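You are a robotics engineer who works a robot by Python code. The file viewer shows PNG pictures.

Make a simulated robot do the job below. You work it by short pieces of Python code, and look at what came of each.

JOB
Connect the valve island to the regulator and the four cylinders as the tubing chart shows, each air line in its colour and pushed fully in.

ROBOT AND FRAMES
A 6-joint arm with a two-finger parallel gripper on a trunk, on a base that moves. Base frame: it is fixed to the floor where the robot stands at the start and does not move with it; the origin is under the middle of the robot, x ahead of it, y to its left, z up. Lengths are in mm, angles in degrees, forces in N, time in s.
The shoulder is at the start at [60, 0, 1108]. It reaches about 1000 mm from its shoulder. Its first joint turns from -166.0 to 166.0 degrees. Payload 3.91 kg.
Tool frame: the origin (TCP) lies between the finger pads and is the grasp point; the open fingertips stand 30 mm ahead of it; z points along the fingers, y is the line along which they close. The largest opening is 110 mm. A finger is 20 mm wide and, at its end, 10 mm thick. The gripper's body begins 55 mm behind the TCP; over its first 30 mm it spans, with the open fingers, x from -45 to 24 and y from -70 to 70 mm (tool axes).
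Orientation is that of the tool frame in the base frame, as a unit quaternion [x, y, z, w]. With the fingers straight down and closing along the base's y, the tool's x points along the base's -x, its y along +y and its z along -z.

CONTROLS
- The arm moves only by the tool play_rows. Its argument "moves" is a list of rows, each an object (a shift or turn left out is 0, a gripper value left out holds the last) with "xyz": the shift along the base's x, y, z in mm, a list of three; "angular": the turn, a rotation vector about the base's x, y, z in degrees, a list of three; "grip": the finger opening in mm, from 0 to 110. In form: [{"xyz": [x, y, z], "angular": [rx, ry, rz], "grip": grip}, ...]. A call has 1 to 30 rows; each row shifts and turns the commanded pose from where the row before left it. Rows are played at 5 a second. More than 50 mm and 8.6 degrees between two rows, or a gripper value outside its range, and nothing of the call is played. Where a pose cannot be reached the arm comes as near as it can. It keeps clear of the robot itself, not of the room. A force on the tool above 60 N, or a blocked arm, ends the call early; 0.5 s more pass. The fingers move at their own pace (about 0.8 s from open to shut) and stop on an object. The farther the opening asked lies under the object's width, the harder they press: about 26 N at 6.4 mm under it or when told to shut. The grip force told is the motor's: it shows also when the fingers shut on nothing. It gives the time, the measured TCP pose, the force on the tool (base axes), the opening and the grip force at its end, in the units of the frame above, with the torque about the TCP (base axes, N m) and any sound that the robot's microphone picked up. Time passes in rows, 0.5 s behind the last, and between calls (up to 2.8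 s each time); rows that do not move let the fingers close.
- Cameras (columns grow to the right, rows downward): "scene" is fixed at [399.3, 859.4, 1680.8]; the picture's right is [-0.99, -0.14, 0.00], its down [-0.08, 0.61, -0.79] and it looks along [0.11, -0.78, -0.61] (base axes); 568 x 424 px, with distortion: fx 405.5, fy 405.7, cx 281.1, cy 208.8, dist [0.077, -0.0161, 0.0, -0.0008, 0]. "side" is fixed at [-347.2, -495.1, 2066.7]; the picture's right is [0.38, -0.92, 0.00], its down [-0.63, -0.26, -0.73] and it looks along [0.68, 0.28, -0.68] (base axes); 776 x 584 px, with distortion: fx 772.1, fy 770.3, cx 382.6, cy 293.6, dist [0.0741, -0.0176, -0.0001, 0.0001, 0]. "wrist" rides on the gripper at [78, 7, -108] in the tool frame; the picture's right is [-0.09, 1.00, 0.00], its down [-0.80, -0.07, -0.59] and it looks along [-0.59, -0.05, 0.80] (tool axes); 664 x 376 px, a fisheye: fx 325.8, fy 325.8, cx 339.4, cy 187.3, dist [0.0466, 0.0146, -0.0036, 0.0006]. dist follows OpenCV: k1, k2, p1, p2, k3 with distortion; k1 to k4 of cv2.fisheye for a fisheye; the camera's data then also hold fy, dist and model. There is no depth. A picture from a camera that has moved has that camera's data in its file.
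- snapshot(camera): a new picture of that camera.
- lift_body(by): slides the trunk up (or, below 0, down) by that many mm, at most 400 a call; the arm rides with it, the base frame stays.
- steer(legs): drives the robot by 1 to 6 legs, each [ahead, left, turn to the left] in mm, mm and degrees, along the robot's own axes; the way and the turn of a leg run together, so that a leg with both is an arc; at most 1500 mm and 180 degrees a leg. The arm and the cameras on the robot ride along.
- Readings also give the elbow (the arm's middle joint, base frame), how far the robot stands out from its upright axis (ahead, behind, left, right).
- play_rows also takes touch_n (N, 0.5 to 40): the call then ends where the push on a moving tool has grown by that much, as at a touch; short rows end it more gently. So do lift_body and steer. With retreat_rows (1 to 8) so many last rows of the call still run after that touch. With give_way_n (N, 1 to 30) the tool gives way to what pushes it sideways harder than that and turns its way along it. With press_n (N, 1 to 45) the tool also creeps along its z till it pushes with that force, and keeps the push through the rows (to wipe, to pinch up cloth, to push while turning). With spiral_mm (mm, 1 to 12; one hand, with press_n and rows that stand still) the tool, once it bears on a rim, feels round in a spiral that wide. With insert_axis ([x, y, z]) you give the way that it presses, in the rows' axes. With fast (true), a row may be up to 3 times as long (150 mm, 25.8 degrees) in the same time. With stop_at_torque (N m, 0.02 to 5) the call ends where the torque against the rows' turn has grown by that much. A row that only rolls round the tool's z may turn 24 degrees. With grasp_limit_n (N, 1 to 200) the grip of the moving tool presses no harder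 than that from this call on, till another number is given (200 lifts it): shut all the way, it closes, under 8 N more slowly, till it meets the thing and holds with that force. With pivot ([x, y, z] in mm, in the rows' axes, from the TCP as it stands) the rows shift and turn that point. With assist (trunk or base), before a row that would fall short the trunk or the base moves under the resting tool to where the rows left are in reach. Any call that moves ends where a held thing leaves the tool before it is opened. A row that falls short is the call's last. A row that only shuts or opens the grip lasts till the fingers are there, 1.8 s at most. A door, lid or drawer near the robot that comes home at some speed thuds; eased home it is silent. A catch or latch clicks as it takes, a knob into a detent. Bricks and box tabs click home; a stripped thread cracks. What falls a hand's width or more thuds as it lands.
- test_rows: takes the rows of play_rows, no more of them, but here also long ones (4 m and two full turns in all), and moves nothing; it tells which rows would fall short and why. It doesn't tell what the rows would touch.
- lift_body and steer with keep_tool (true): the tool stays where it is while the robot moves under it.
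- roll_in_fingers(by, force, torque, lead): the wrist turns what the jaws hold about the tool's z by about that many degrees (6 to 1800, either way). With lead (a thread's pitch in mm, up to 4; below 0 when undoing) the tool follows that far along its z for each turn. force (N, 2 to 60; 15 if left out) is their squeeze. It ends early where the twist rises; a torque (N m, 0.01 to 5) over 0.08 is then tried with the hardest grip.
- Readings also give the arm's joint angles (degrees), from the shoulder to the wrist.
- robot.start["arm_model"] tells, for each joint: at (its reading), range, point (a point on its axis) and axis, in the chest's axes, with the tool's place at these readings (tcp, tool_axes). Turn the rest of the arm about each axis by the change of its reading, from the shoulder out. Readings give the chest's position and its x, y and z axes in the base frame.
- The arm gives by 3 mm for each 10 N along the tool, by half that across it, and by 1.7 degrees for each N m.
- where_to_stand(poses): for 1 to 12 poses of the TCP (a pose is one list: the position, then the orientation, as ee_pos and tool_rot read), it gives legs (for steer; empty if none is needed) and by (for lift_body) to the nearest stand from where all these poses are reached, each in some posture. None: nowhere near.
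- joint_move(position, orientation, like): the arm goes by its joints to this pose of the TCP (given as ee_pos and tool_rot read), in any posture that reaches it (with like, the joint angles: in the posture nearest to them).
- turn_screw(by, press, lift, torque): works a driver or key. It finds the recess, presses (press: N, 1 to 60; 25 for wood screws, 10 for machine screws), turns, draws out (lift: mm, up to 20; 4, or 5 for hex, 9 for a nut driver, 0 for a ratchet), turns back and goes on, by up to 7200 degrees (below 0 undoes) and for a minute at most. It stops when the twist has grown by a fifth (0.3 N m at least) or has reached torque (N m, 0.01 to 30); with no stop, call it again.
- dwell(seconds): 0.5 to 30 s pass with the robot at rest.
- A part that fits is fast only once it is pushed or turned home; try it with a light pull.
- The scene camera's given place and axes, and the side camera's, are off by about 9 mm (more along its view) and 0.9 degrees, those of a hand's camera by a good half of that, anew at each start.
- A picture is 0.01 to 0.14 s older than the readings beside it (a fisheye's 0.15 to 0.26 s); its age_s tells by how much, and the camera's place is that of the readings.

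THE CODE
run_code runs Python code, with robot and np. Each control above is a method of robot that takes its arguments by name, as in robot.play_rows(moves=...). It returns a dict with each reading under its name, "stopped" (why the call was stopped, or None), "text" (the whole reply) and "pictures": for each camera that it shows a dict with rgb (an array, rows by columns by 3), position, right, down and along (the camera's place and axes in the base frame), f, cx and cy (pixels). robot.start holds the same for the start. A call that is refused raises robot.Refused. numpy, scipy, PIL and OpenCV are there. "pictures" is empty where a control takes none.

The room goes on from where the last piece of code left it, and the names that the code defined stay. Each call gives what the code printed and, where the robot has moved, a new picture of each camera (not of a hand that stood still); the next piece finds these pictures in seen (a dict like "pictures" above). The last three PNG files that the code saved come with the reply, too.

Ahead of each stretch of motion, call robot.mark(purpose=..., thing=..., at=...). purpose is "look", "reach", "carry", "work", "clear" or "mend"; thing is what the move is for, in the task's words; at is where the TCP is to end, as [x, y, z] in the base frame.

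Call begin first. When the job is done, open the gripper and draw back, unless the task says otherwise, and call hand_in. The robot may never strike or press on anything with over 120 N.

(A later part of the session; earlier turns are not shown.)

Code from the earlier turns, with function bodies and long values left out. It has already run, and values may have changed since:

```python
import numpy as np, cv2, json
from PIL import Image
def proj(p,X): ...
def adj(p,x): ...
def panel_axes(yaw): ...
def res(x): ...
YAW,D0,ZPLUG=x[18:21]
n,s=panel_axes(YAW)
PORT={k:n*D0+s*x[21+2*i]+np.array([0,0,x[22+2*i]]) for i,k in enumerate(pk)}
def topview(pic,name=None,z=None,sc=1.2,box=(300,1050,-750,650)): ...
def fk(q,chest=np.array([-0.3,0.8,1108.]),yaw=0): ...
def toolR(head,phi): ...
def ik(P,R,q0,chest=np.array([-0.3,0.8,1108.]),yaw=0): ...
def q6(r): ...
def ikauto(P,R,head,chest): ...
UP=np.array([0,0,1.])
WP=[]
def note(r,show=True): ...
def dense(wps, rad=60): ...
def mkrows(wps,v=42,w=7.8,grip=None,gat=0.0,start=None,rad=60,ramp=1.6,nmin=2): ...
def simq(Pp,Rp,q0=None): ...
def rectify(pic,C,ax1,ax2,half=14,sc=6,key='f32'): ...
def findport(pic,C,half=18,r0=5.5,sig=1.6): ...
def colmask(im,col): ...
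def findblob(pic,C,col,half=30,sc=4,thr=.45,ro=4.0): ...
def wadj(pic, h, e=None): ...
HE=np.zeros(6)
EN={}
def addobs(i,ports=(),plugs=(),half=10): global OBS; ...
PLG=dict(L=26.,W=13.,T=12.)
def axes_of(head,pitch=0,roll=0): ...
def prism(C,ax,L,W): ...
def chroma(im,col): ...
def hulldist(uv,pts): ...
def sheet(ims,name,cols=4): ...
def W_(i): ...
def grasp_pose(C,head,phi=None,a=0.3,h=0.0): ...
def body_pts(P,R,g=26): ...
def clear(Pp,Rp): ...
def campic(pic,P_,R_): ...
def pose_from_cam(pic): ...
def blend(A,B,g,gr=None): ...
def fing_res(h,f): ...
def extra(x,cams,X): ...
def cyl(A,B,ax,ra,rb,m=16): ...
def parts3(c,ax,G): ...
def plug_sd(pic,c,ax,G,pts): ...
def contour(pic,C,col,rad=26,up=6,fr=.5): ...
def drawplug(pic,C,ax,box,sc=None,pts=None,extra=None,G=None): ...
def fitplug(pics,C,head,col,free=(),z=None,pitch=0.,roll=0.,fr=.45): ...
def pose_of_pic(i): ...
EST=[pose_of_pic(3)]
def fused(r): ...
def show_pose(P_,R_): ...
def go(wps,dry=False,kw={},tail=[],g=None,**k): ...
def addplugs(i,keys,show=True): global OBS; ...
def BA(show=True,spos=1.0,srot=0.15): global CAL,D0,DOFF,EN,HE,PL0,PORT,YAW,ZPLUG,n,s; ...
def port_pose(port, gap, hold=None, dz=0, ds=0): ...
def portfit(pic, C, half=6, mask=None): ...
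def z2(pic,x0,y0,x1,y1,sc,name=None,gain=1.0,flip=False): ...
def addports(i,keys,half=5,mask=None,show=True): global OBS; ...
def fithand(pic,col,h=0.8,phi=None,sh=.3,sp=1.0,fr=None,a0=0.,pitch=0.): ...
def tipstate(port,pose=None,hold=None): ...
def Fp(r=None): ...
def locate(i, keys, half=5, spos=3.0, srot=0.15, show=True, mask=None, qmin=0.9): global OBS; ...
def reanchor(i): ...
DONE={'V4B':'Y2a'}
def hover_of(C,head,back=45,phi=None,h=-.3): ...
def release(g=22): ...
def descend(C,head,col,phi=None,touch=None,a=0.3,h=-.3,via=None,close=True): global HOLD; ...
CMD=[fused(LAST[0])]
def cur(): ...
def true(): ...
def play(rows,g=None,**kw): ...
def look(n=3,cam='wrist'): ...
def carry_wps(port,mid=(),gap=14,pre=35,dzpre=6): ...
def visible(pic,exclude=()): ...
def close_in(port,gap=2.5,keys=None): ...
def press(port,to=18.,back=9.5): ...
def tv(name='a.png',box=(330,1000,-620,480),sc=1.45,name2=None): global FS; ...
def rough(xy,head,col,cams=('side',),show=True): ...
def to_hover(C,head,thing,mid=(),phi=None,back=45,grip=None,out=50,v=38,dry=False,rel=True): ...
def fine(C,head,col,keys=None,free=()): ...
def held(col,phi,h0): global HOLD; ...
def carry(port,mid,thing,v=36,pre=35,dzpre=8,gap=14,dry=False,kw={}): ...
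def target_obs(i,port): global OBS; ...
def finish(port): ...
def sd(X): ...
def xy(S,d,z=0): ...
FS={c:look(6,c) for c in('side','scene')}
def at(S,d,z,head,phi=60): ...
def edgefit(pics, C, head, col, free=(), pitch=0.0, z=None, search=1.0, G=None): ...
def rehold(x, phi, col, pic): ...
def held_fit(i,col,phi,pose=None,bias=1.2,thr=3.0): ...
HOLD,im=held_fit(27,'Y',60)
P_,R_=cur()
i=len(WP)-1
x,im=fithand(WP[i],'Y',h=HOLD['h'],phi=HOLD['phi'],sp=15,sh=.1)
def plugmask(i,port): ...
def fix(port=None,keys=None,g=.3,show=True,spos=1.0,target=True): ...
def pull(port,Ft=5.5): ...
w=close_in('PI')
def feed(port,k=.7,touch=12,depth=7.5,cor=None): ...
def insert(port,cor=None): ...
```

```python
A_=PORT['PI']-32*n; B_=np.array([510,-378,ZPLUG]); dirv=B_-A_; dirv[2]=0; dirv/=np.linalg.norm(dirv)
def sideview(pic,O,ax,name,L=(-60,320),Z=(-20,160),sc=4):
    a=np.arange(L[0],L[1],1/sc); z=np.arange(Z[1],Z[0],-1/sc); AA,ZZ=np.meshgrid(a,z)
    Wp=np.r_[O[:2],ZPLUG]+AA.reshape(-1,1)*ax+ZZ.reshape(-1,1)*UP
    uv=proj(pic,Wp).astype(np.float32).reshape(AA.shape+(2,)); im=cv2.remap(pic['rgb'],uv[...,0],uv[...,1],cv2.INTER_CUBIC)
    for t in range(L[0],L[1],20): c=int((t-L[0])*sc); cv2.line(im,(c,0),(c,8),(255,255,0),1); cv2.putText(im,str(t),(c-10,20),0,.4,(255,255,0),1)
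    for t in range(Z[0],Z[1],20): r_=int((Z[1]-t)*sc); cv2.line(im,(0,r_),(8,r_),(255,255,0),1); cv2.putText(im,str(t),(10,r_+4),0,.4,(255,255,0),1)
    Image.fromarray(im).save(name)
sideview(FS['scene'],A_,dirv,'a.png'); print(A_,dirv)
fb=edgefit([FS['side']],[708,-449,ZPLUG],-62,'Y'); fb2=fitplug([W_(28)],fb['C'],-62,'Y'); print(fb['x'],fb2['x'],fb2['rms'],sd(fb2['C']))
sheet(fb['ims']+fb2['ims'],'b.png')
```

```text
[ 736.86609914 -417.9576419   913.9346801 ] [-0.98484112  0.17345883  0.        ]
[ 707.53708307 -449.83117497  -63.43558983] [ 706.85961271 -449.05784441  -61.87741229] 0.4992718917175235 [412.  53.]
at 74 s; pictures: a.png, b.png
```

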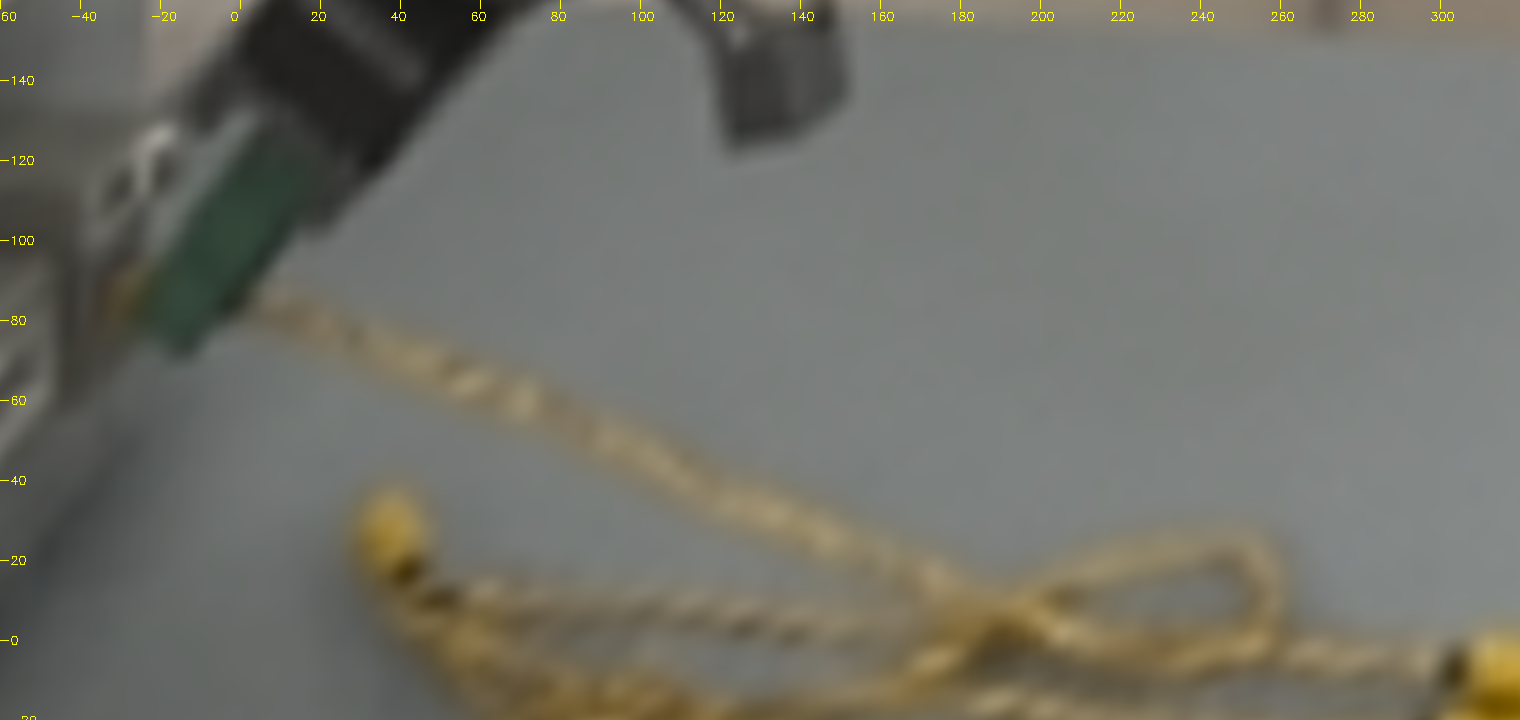

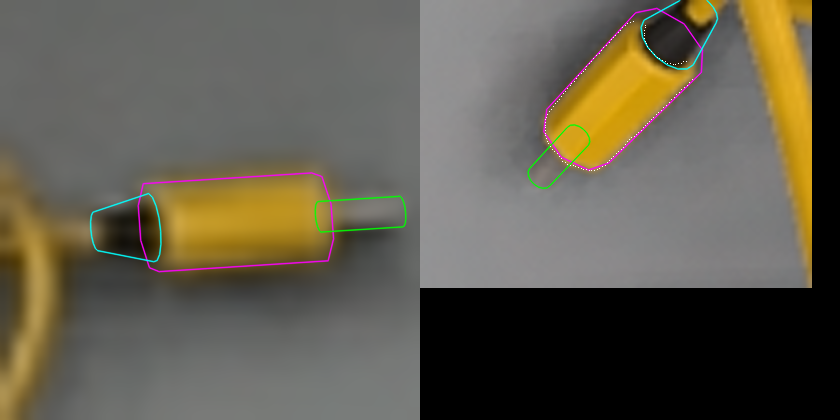

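```python
Cb=fb2['C']; hb=-62.; phi=48.; u=axes_of(hb)[0]; Rb=toolR(hb,phi)
def ft(X,R): return np.array(X)-30*R[:,2],R
P_,R_=cur()
wps=[(P_-42*R_[:,2],R_,20),ft(Cb-92*u+118*UP,toolR(-45,50))+(30,),ft(Cb-90*u+34*UP,Rb)+(18,),ft(Cb-20*u+25*UP,Rb)]
rows,Pp,Rp=go(wps,dry=True,v=24)
release()
robot.mark(purpose='reach',thing='yellow air line for V3 B, second end',at=grasp_pose(Cb,hb,phi)[0].round().tolist())
go(wps,v=24,tail=[{}])
w=look(); f=fine(Cb,hb,'Y')
```

```text
13 rows; q min [ 30.  47.  53. -93.  12. -28.   0.] max [ 35.  62.  90.  17.  35. 117.   0.] end [ 32.  62.  76. -77.  20. 100.   0.] dq [ 2.  3.  8. 36.  7. 41.  0.] clear of face plane 12, lowest 24.3 over table
released 21.5 [ 0.2 -0.3  0. ]
t 78.5 pos [686.6, -414.9, 874.8] head -61.9 phi 48.0 roll -0.3 F [0.4, 0.5, 0.9] T [0.0, 0.03, -0.03] g 21.5 0.1 q [ 31.5  62.1  74.9 -76.4  20.8  98.9] chest [51.5, 38.0, 1038.4] STOP None
    ["joints allow a turn about the tool's z of: [70.0, -270.0]"]
   read-cmd (n,s,z) [-1.1  1.6 -1.1] [-0.11  0.25  0.13]
pic 31
fine [ 703.1 -442.4  -61.9] rms 0.64 moved [-3.8  6.6  0. ]
at 79 s; pictures: scene, wrist, side, a.png
```

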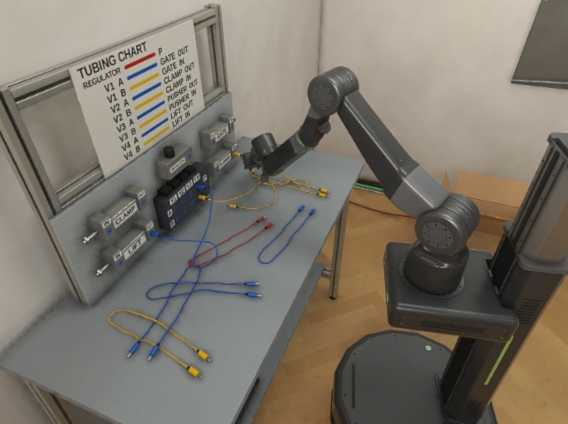

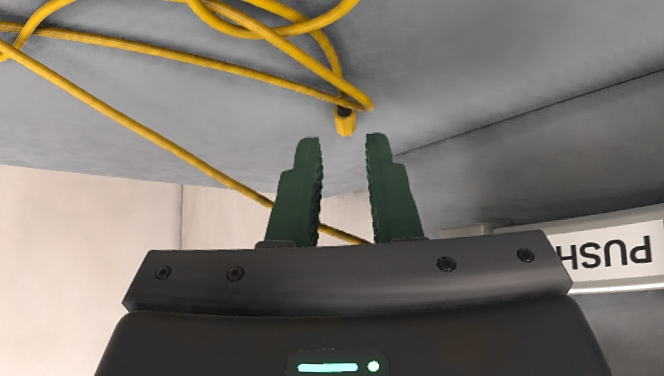

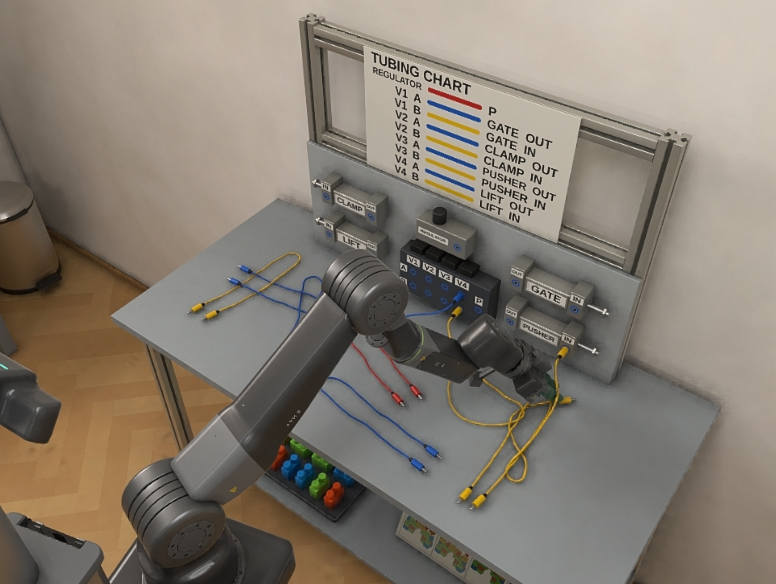

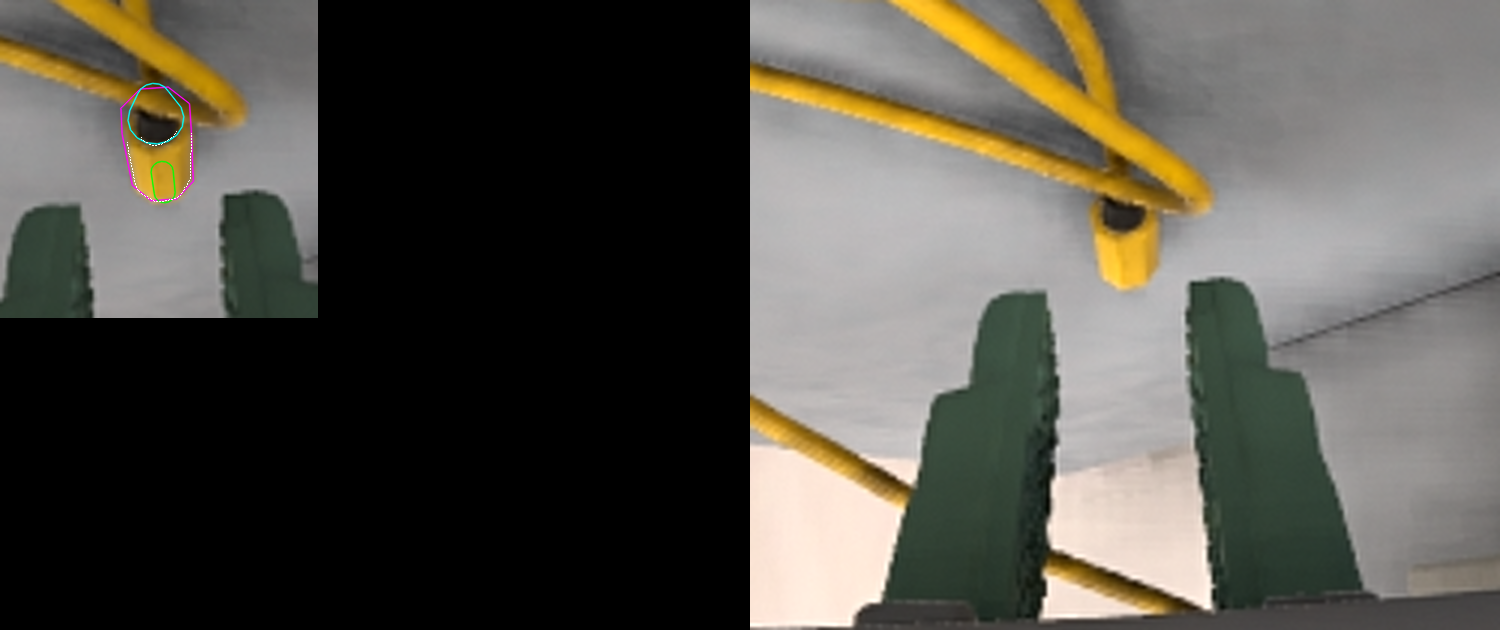

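```python
old=FS['side']; FS={c:look(4,c) for c in('side','scene')}
sheet([z2(old,540,380,595,420,12),z2(FS['side'],540,380,595,420,12)],'a.png')
w=W_(31)
for fr_ in((),('z',),('z','p')):
    g=fitplug([w],Cb,hb,'Y',free=fr_); print(fr_,g['x'].round(1),round(g['rms'],2))
for j in (28,29):
  for fr_ in((),('z','p')):
    g=fitplug([W_(j)],Cb,hb,'Y',free=fr_); print(j,fr_,g['x'].round(1),round(g['rms'],2))
g=fitplug([W_(28),W_(31)],Cb,hb,'Y',free=('z','p')); print(g['x'].round(1),round(g['rms'],2)); sheet(g['ims'],'b.png')
print(show_pose(*true()),show_pose(*cur()),show_pose(*WP[31]['raw'][0]),show_pose(*WP[31]['raw'][1]),sep='\n')
```

```text
() [ 703.1 -442.4  -61.9] 0.64
('z',) [ 707.4 -450.7  -62.7  824.8] 0.47
('z', 'p') [ 709.6 -455.   -62.4  822.9    2.2] 0.32
28 () [ 706.8 -449.   -61.8] 0.51
28 ('z', 'p') [ 710.9 -451.9  -63.5  823.9    4.8] 0.35
29 () [ 707.2 -449.3  -59.6] 1.31
29 ('z', 'p') [ 711.4 -452.6  -61.2  823.1    1.5] 1.19
[ 707.9 -450.1  -61.1  826.4    3. ] 1.33
pos [ 686.9 -414.7  875. ] head -61.9 phi 48.0 roll -0.2
pos [ 687.8 -413.9  875.7] head -62.0 phi 48.0 roll -0.1
pos [ 686.6 -414.9  874.8] head -61.9 phi 48.0 roll -0.3
pos [ 687.9 -415.3  876.8] head -61.9 phi 47.8 roll -0.5
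at 79 s; pictures: a.png, b.png
```

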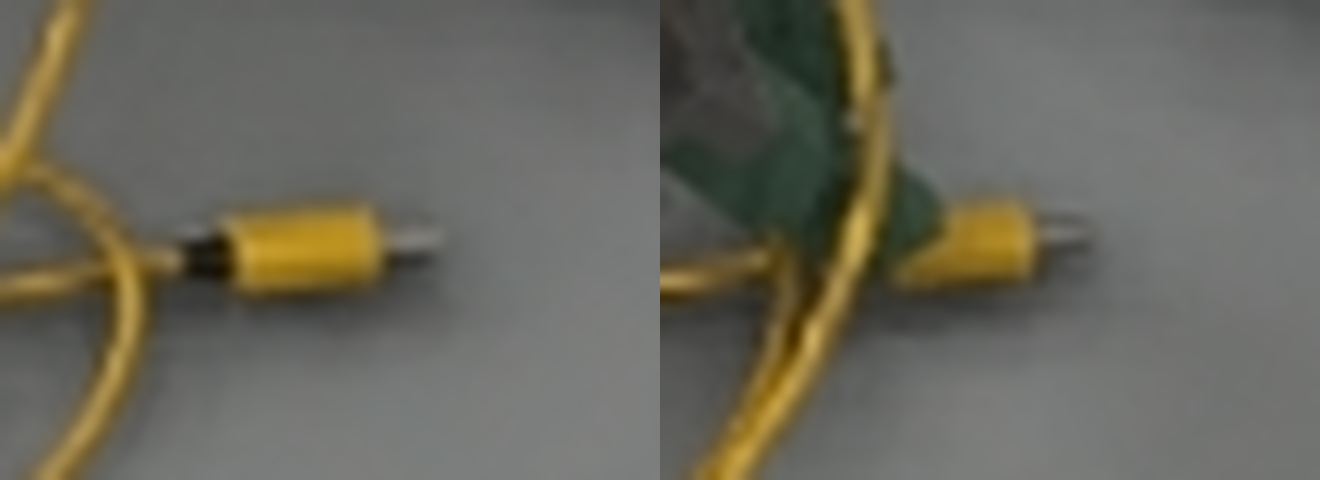

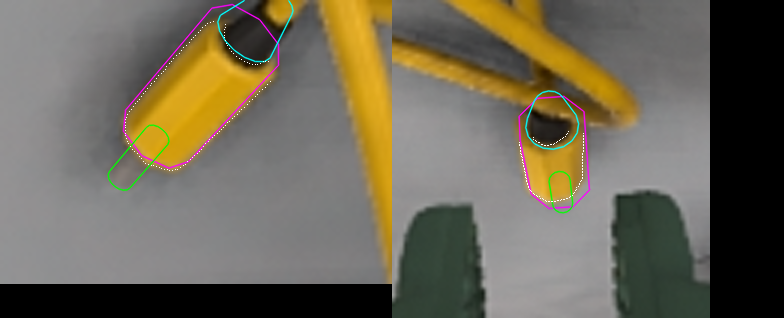

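```python
C=np.array([706.0,-447.3,ZPLUG])
Pg,Rg=grasp_pose(C,-62,48,a=0.8,h=1.7)
r=go([(Pg+12*UP-5*u,Rg,6),(Pg+3*UP,Rg,2),(Pg-4.5*UP,Rg)],v=4,kw=dict(touch_n=3),ramp=.8)
P_,R_=true(); print('fingertip centre z',(P_+30*R_[:,2])[2],'lowest',(P_+30*R_[:,2]+10*R_[:,0])[2],'cmd',cur()[0])
w=look(); z2(w,270,90,420,210,8,'a.png',1.3)
g=fitplug([w],C,hb,'Y'); print(g['x'],g['rms'])
```

```text
t 80.9 pos [697.7, -431.1, 848.8] head -61.9 phi 47.9 roll -0.0 F [-0.6, 0.6, -0.1] T [-0.02, 0.01, -0.01] g 21.5 0.0 q [ 32.5  66.   71.3 -78.3  19.8 100.4] chest [51.4, 38.0, 1038.4] STOP None
    ["joints allow a turn about the tool's z of: [70.0, -270.0]"]
   read-cmd (n,s,z) [0.9 0.6 0.7] [-0.12 -0.04  0.07]
fingertip centre z 826.4072373522454 lowest 819.7030313427564 cmd [ 697.1011548  -430.44571226  848.26669755]
pic 32
[ 703.3008042  -435.29113291  -62.26337011] 1.0968371608473717
at 81 s; pictures: scene, wrist, side, a.png
```

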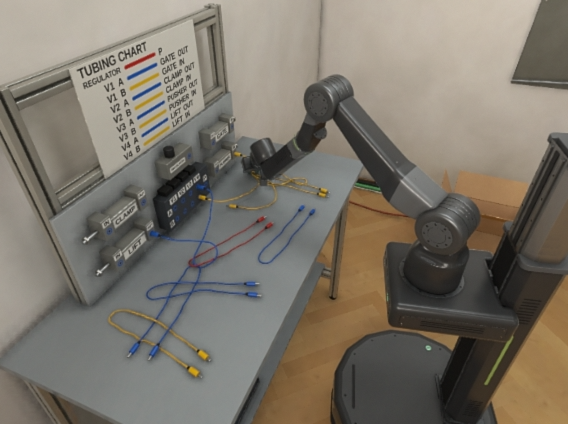

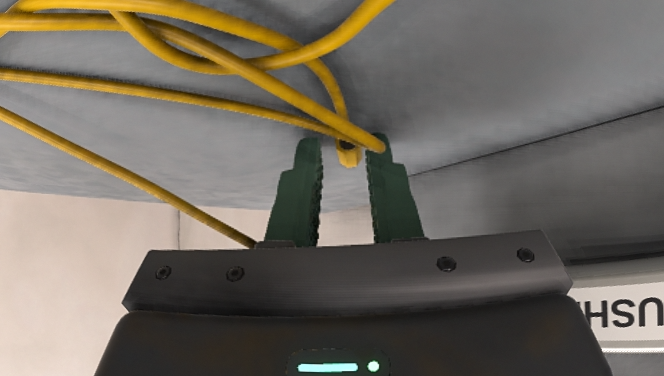

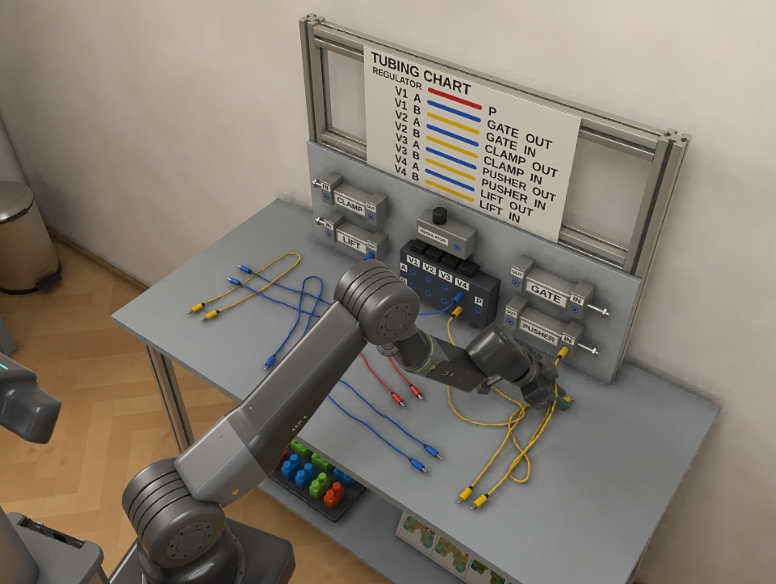

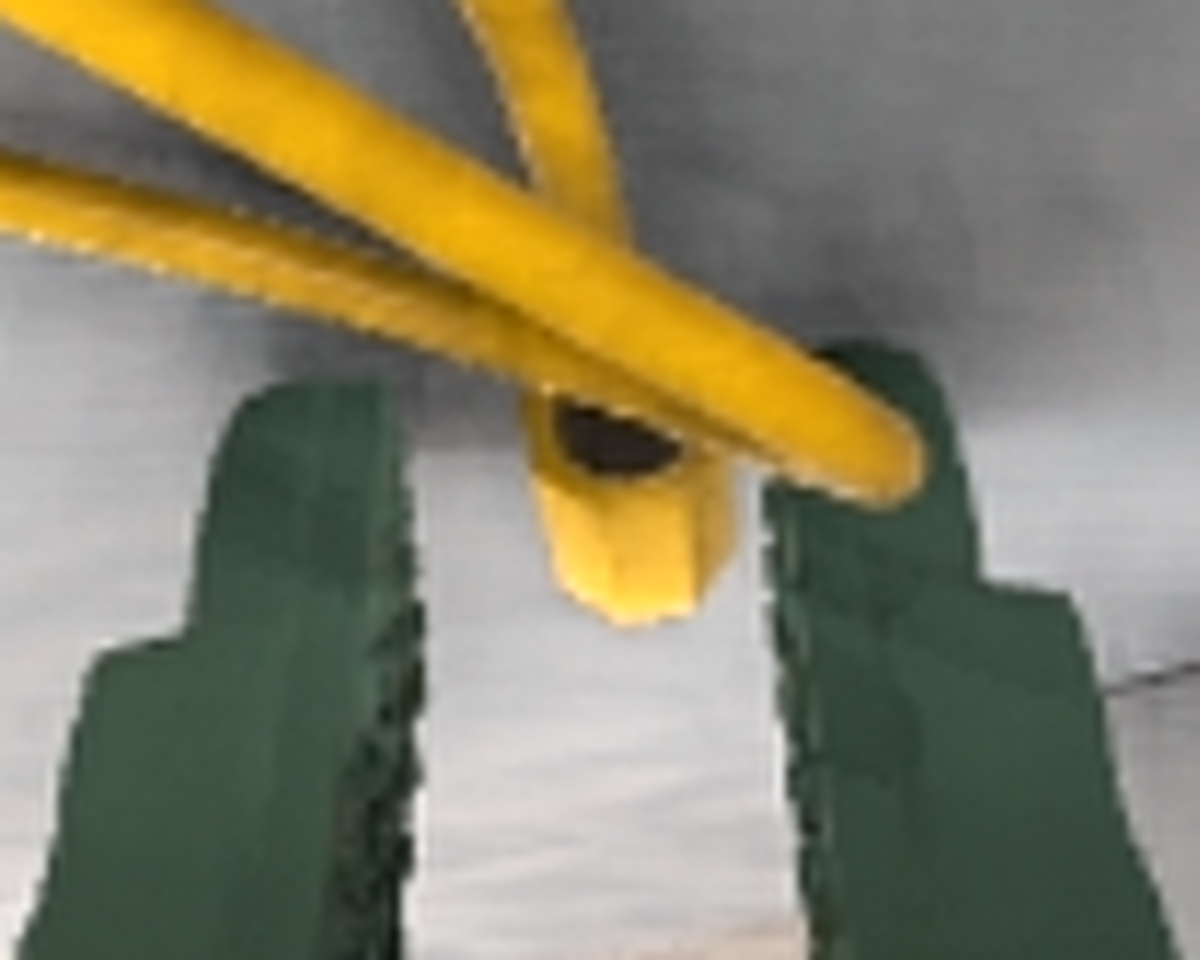

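```python
P_,R_=cur(); v=axes_of(-62)[1]
r=go([(P_+2.5*v-0.5*UP,R_,1),(P_+2.5*v-6*UP,R_)],v=1.5,kw=dict(touch_n=2.5),ramp=.6)
P_,R_=true(); print('fingertip centre z',(P_+30*R_[:,2])[2],'lowest',(P_+30*R_[:,2]+10*R_[:,0])[2],'cmd',cur()[0],Fp())
w=look(); z2(w,270,90,420,210,8,'a.png',1.3)
for h in(0,-.7,-1.5): x,im=fithand(w,'Y',h=h,phi=48,sh=.05,sp=1)
```

```text
t 81.9 pos [699.5, -429.3, 848.8] head -61.9 phi 47.9 roll 0.1 F [-0.6, 0.3, 1.0] T [0.0, 0.01, 0.02] g 21.2 0.0 q [ 32.3  66.1  71.1 -77.8  20.   99.9] chest [51.3, 38.0, 1038.3] STOP stopped in row 3: the force on the tool changed by as much as was asked; the commanded pose now lies on the row's line, as far along as the tool got
    ["joints allow a turn about the tool's z of: [70.0, -270.0]", "stopped in row 3: the force on the tool changed by as much as was asked; the commanded pose now lies on the row's line, as far along as the tool got"]
   read-cmd (n,s,z) [ 0.5 -0.3  1.2] [-0.   -0.09  0.09]
fingertip centre z 826.2845057400854 lowest 819.5853620310093 cmd [ 699.06188104 -429.4291309   847.83054475] [-0.7 -0.1  1. ]
pic 33
in hand: a -36.42 y -5.42 h 0.06 yaw 37.1 pitch 14.2  rms 9.56 n 121
in hand: a -0.60 y 0.97 h -0.71 yaw 0.5 pitch 0.9  rms 0.51 n 123
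in hand: a 2.17 y 0.92 h -1.51 yaw 0.4 pitch 1.3  rms 0.43 n 123
at 82 s; pictures: scene, wrist, side, a.png
```

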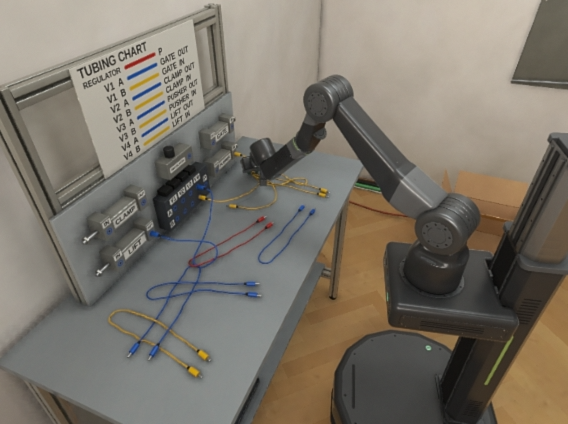

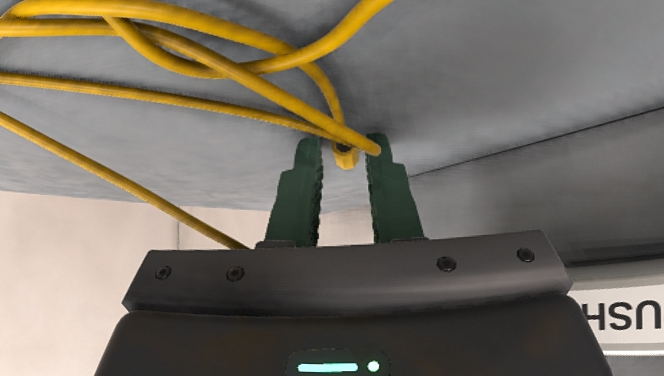

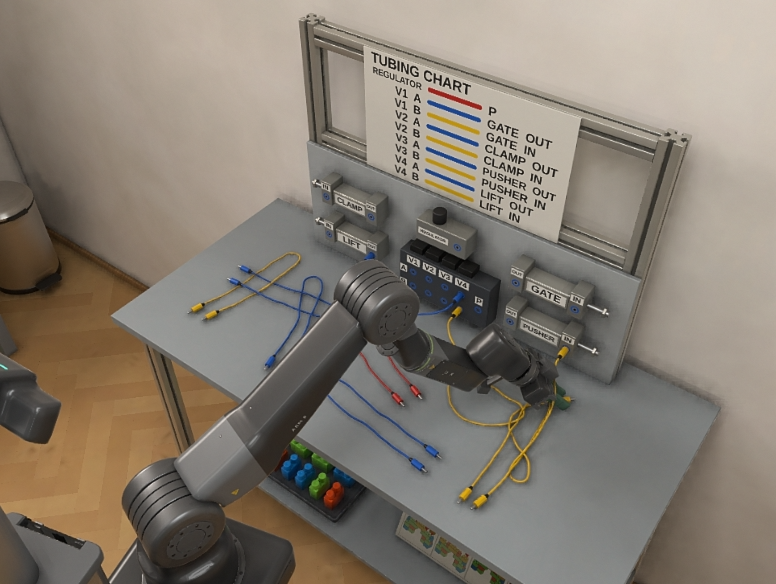

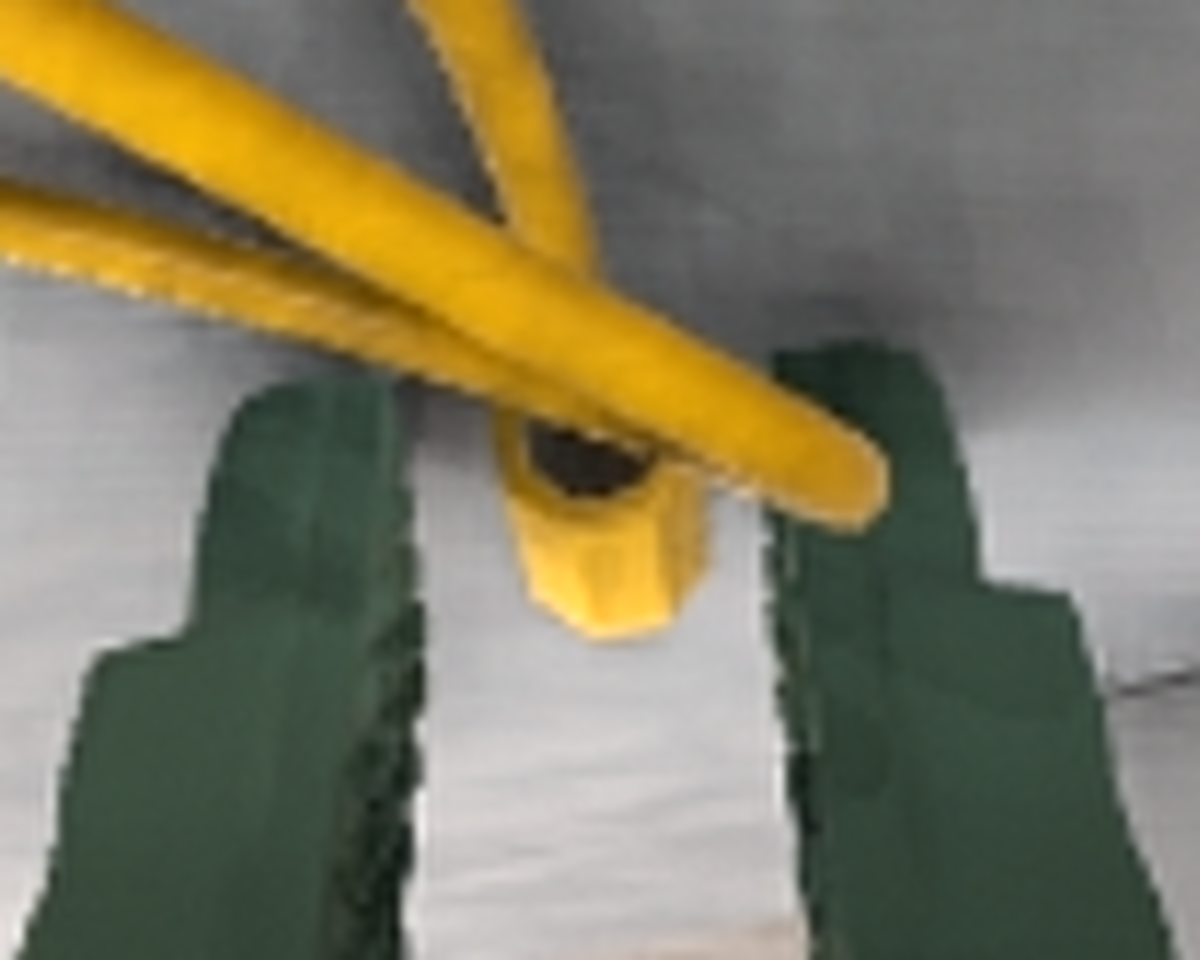

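```python
CMD[0]=(cur()[0],cur()[1])
play([{'grip':0}])
w=look(); x,im=fithand(w,'Y',h=-.7,phi=48,sh=.1,sp=1); HOLD=dict(a=x[0],h=x[2],y=0.,phi=48.,yaw=0.,col='Y',x0=x,pic=len(WP)-1)
sheet([im,z2(w,260,90,430,250,3,None,1.3)],'a.png')
P_,R_=cur(); u=axes_of(-62)[0]
Pi,Ri=port_pose('V3B',13)
wps=[(P_+26*UP-14*u,R_,12),(P_+34*UP-85*u,toolR(-58,50),35),at(215,105,112,-35,55)+(50,),(Pi+68*UP-8*n,toolR(-17,51),22),(Pi,Ri)]
rows,Pp,Rp=go(wps,dry=True,v=26); print(simq(Pp,Rp).round(0))
```

```text
t 82.6 pos [699.8, -429.9, 848.3] head -62.0 phi 48.0 roll -0.0 F [0.1, -0.6, 1.2] T [0.01, 0.0, -0.02] g 11.6 26.2 q [ 32.2  66.2  70.9 -77.2  20.1  99.4] chest [51.4, 38.0, 1038.3] STOP None
    ['mean force: [-0.04, 0.57, 0.88]', "joints allow a turn about the tool's z of: [70.0, -270.0]"]
   read-cmd (n,s,z) [0.8 0.3 0.5] [-0.    0.05 -0.08]
pic 34
in hand: a -0.87 y -0.12 h -0.71 yaw 0.3 pitch -0.0  rms 0.49 n 144
19 rows; q min [   8.   45.   71. -142.   -3.   33.    0.] max [ 32.  66.  90. -26.  20. 139.   4.] end [  19.   55.   82. -142.   -3.  139.    4.] dq [10.  3.  5. 96. 10. 89.  2.] clear of face plane 27, lowest -3.7 over table
[[  32.   66.   71.  -78.   20.  100.    0.]
 [  32.   65.   72.  -77.   20.  100.    0.]
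 [  32.   62.   75.  -77.   20.  100.    0.]
 [  31.   60.   80.  -82.   19.  104.    0.]
 [  31.   58.   84.  -87.   18.  109.    0.]
 [  30.   55.   88.  -88.   17.  109.    0.]
 [  28.   53.   89.  -84.   15.  104.    0.]
 [  26.   51.   90.  -77.   14.   94.    0.]
 [  23.   49.   90.  -66.   14.   82.    0.]
 [  21.   47.   90.  -54.   15.   69.    0.]
 [  18.   46.   88.  -44.   16.   58.    0.]
 [  16.   45.   87.  -37.   17.   50.    0.]
 [  14.   45.   86.  -34.   17.   45.    0.]
 [  12.   45.   85.  -32.   16.   42.    0.]
 [  11.   46.   83.  -29.   16.   38.    0.]
 [   9.   47.   81.  -26.   16.   34.    0.]
 [   8.   49.   80.  -27.   13.   33.    0.]
 [   9.   51.   83.  -41.    7.   47.    0.]
 [  19.   54.   83. -138.   -3.  135.    2.]
 [  19.   55.   82. -142.   -3.  139.    4.]]
at 83 s; pictures: scene, wrist, side, a.png
```

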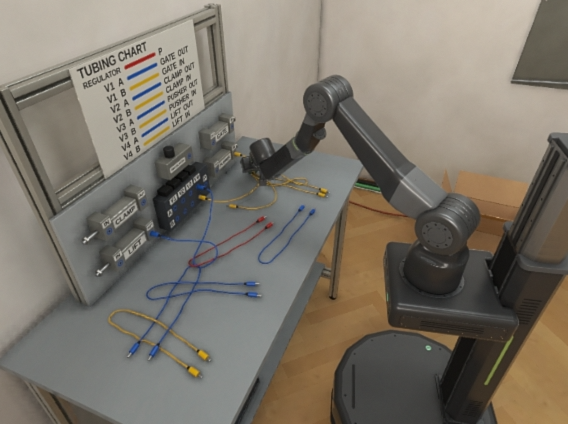

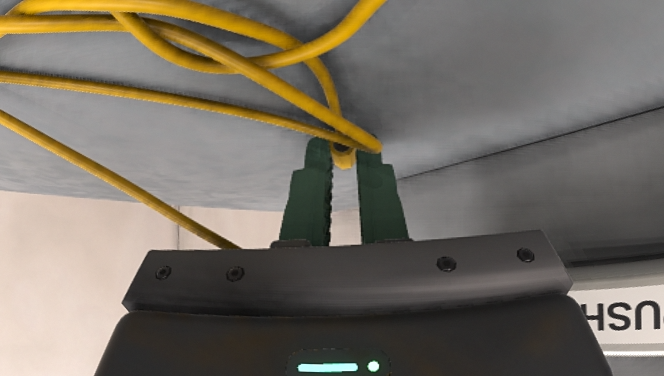

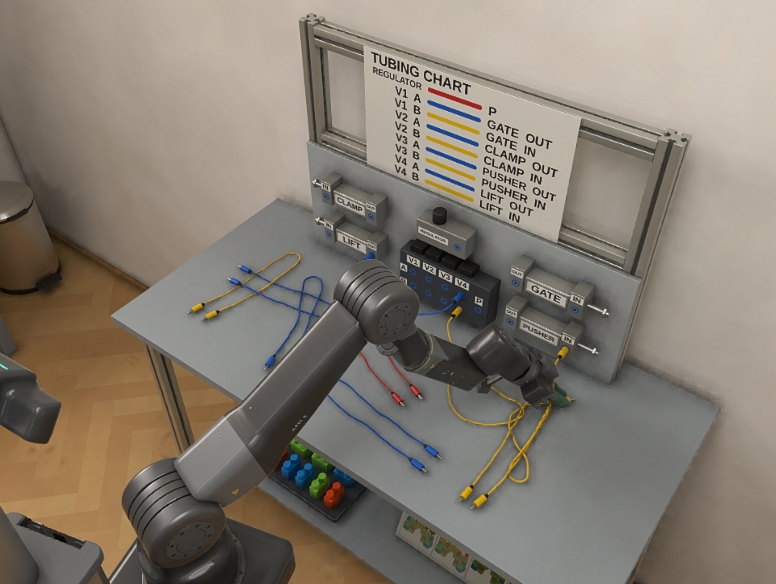

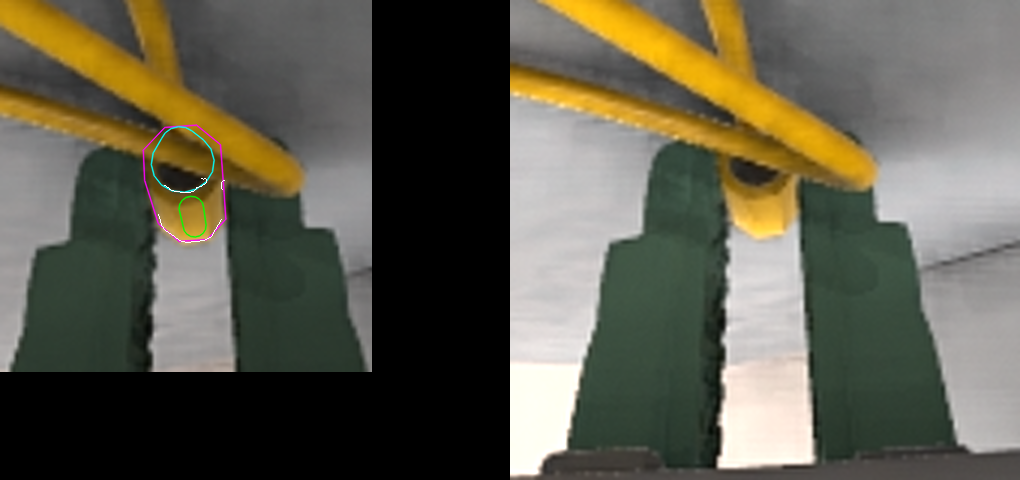

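```python
for zc in(940,900,870):
    print(zc,ik(*port_pose('V3B',13),[8,50,80,-20,20,30],np.array([51,39,zc]))[0].round(0),ik(*port_pose('V3B',-12),[8,50,80,-20,20,30],np.array([51,39,zc]))[0].round(0))
wps=[(P_+26*UP-14*u,R_,12),(P_+34*UP-85*u,toolR(-58,50),35),at(255,115,85,-42,54)]
go(wps,dry=True,v=24)
robot.mark(purpose='carry',thing='yellow air line to V3 B',at=port_pose('V3B',-12)[0].round().tolist())
go(wps,v=24)
def trunk(by):
    r=note(robot.lift_body(by=by,keep_tool=True)); M=fused(r); print('   moved',(M[0]-cur()[0]).round(1)); CMD[0]=M; EST[0]=M
trunk(-130)
w=look(); x,im=fithand(w,'Y',h=-.7,phi=48,sh=.1,sp=5)
tv('b.png',box=(330,900,-620,0),sc=2.3,name2='c.png')
```

```text
940 [  7.  45.  78. -18.  16.  23.] [  8.  48.  72. -15.  19.  20.]
900 [  7.  42.  75. -14.  22.  19.] [  8.  45.  69. -12.  24.  16.]
870 [  7.  40.  73. -12.  26.  16.] [  8.  43.  67. -10.  28.  15.]
10 rows; q min [ 22.  47.  71. -88.  14.  74.   0.] max [ 32.  66.  91. -58.  20. 110.   0.] end [ 22.  47.  91. -58.  14.  74.   0.] dq [ 2.  3.  5. 11.  1. 11.  0.] clear of face plane 27, lowest -3.7 over table
t 85.0 pos [676.9, -266.6, 939.2] head -42.3 phi 53.8 roll 0.0 F [0.3, 0.1, 0.3] T [0.03, -0.01, 0.04] g 11.6 26.3 q [ 21.6  46.8  90.9 -57.2  14.3  73.3] chest [52.3, 39.5, 1037.5] STOP None
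    ["joints allow a turn about the tool's z of: [100.0, -250.0]"]
   read-cmd (n,s,z) [ 1.7 -3.1  1.3] [-0.14 -0.19 -0.32]
t 87.7 pos [676.2, -268.3, 939.7] head -42.3 phi 53.8 roll 0.0 F [-1.0, -0.3, 0.2] T [-0.01, 0.02, -0.01] g 11.6 26.1 q [ 19.1  35.7  80.8 -25.9  32.2  41.4] chest [50.2, 39.5, 906.9] STOP None
   moved [1.3 0.4 1.5]
pic 35
in hand: a -0.73 y 0.02 h -0.70 yaw 0.2 pitch 1.7  rms 0.32 n 233
at 88 s; pictures: scene, wrist, side, b.png, c.png
```

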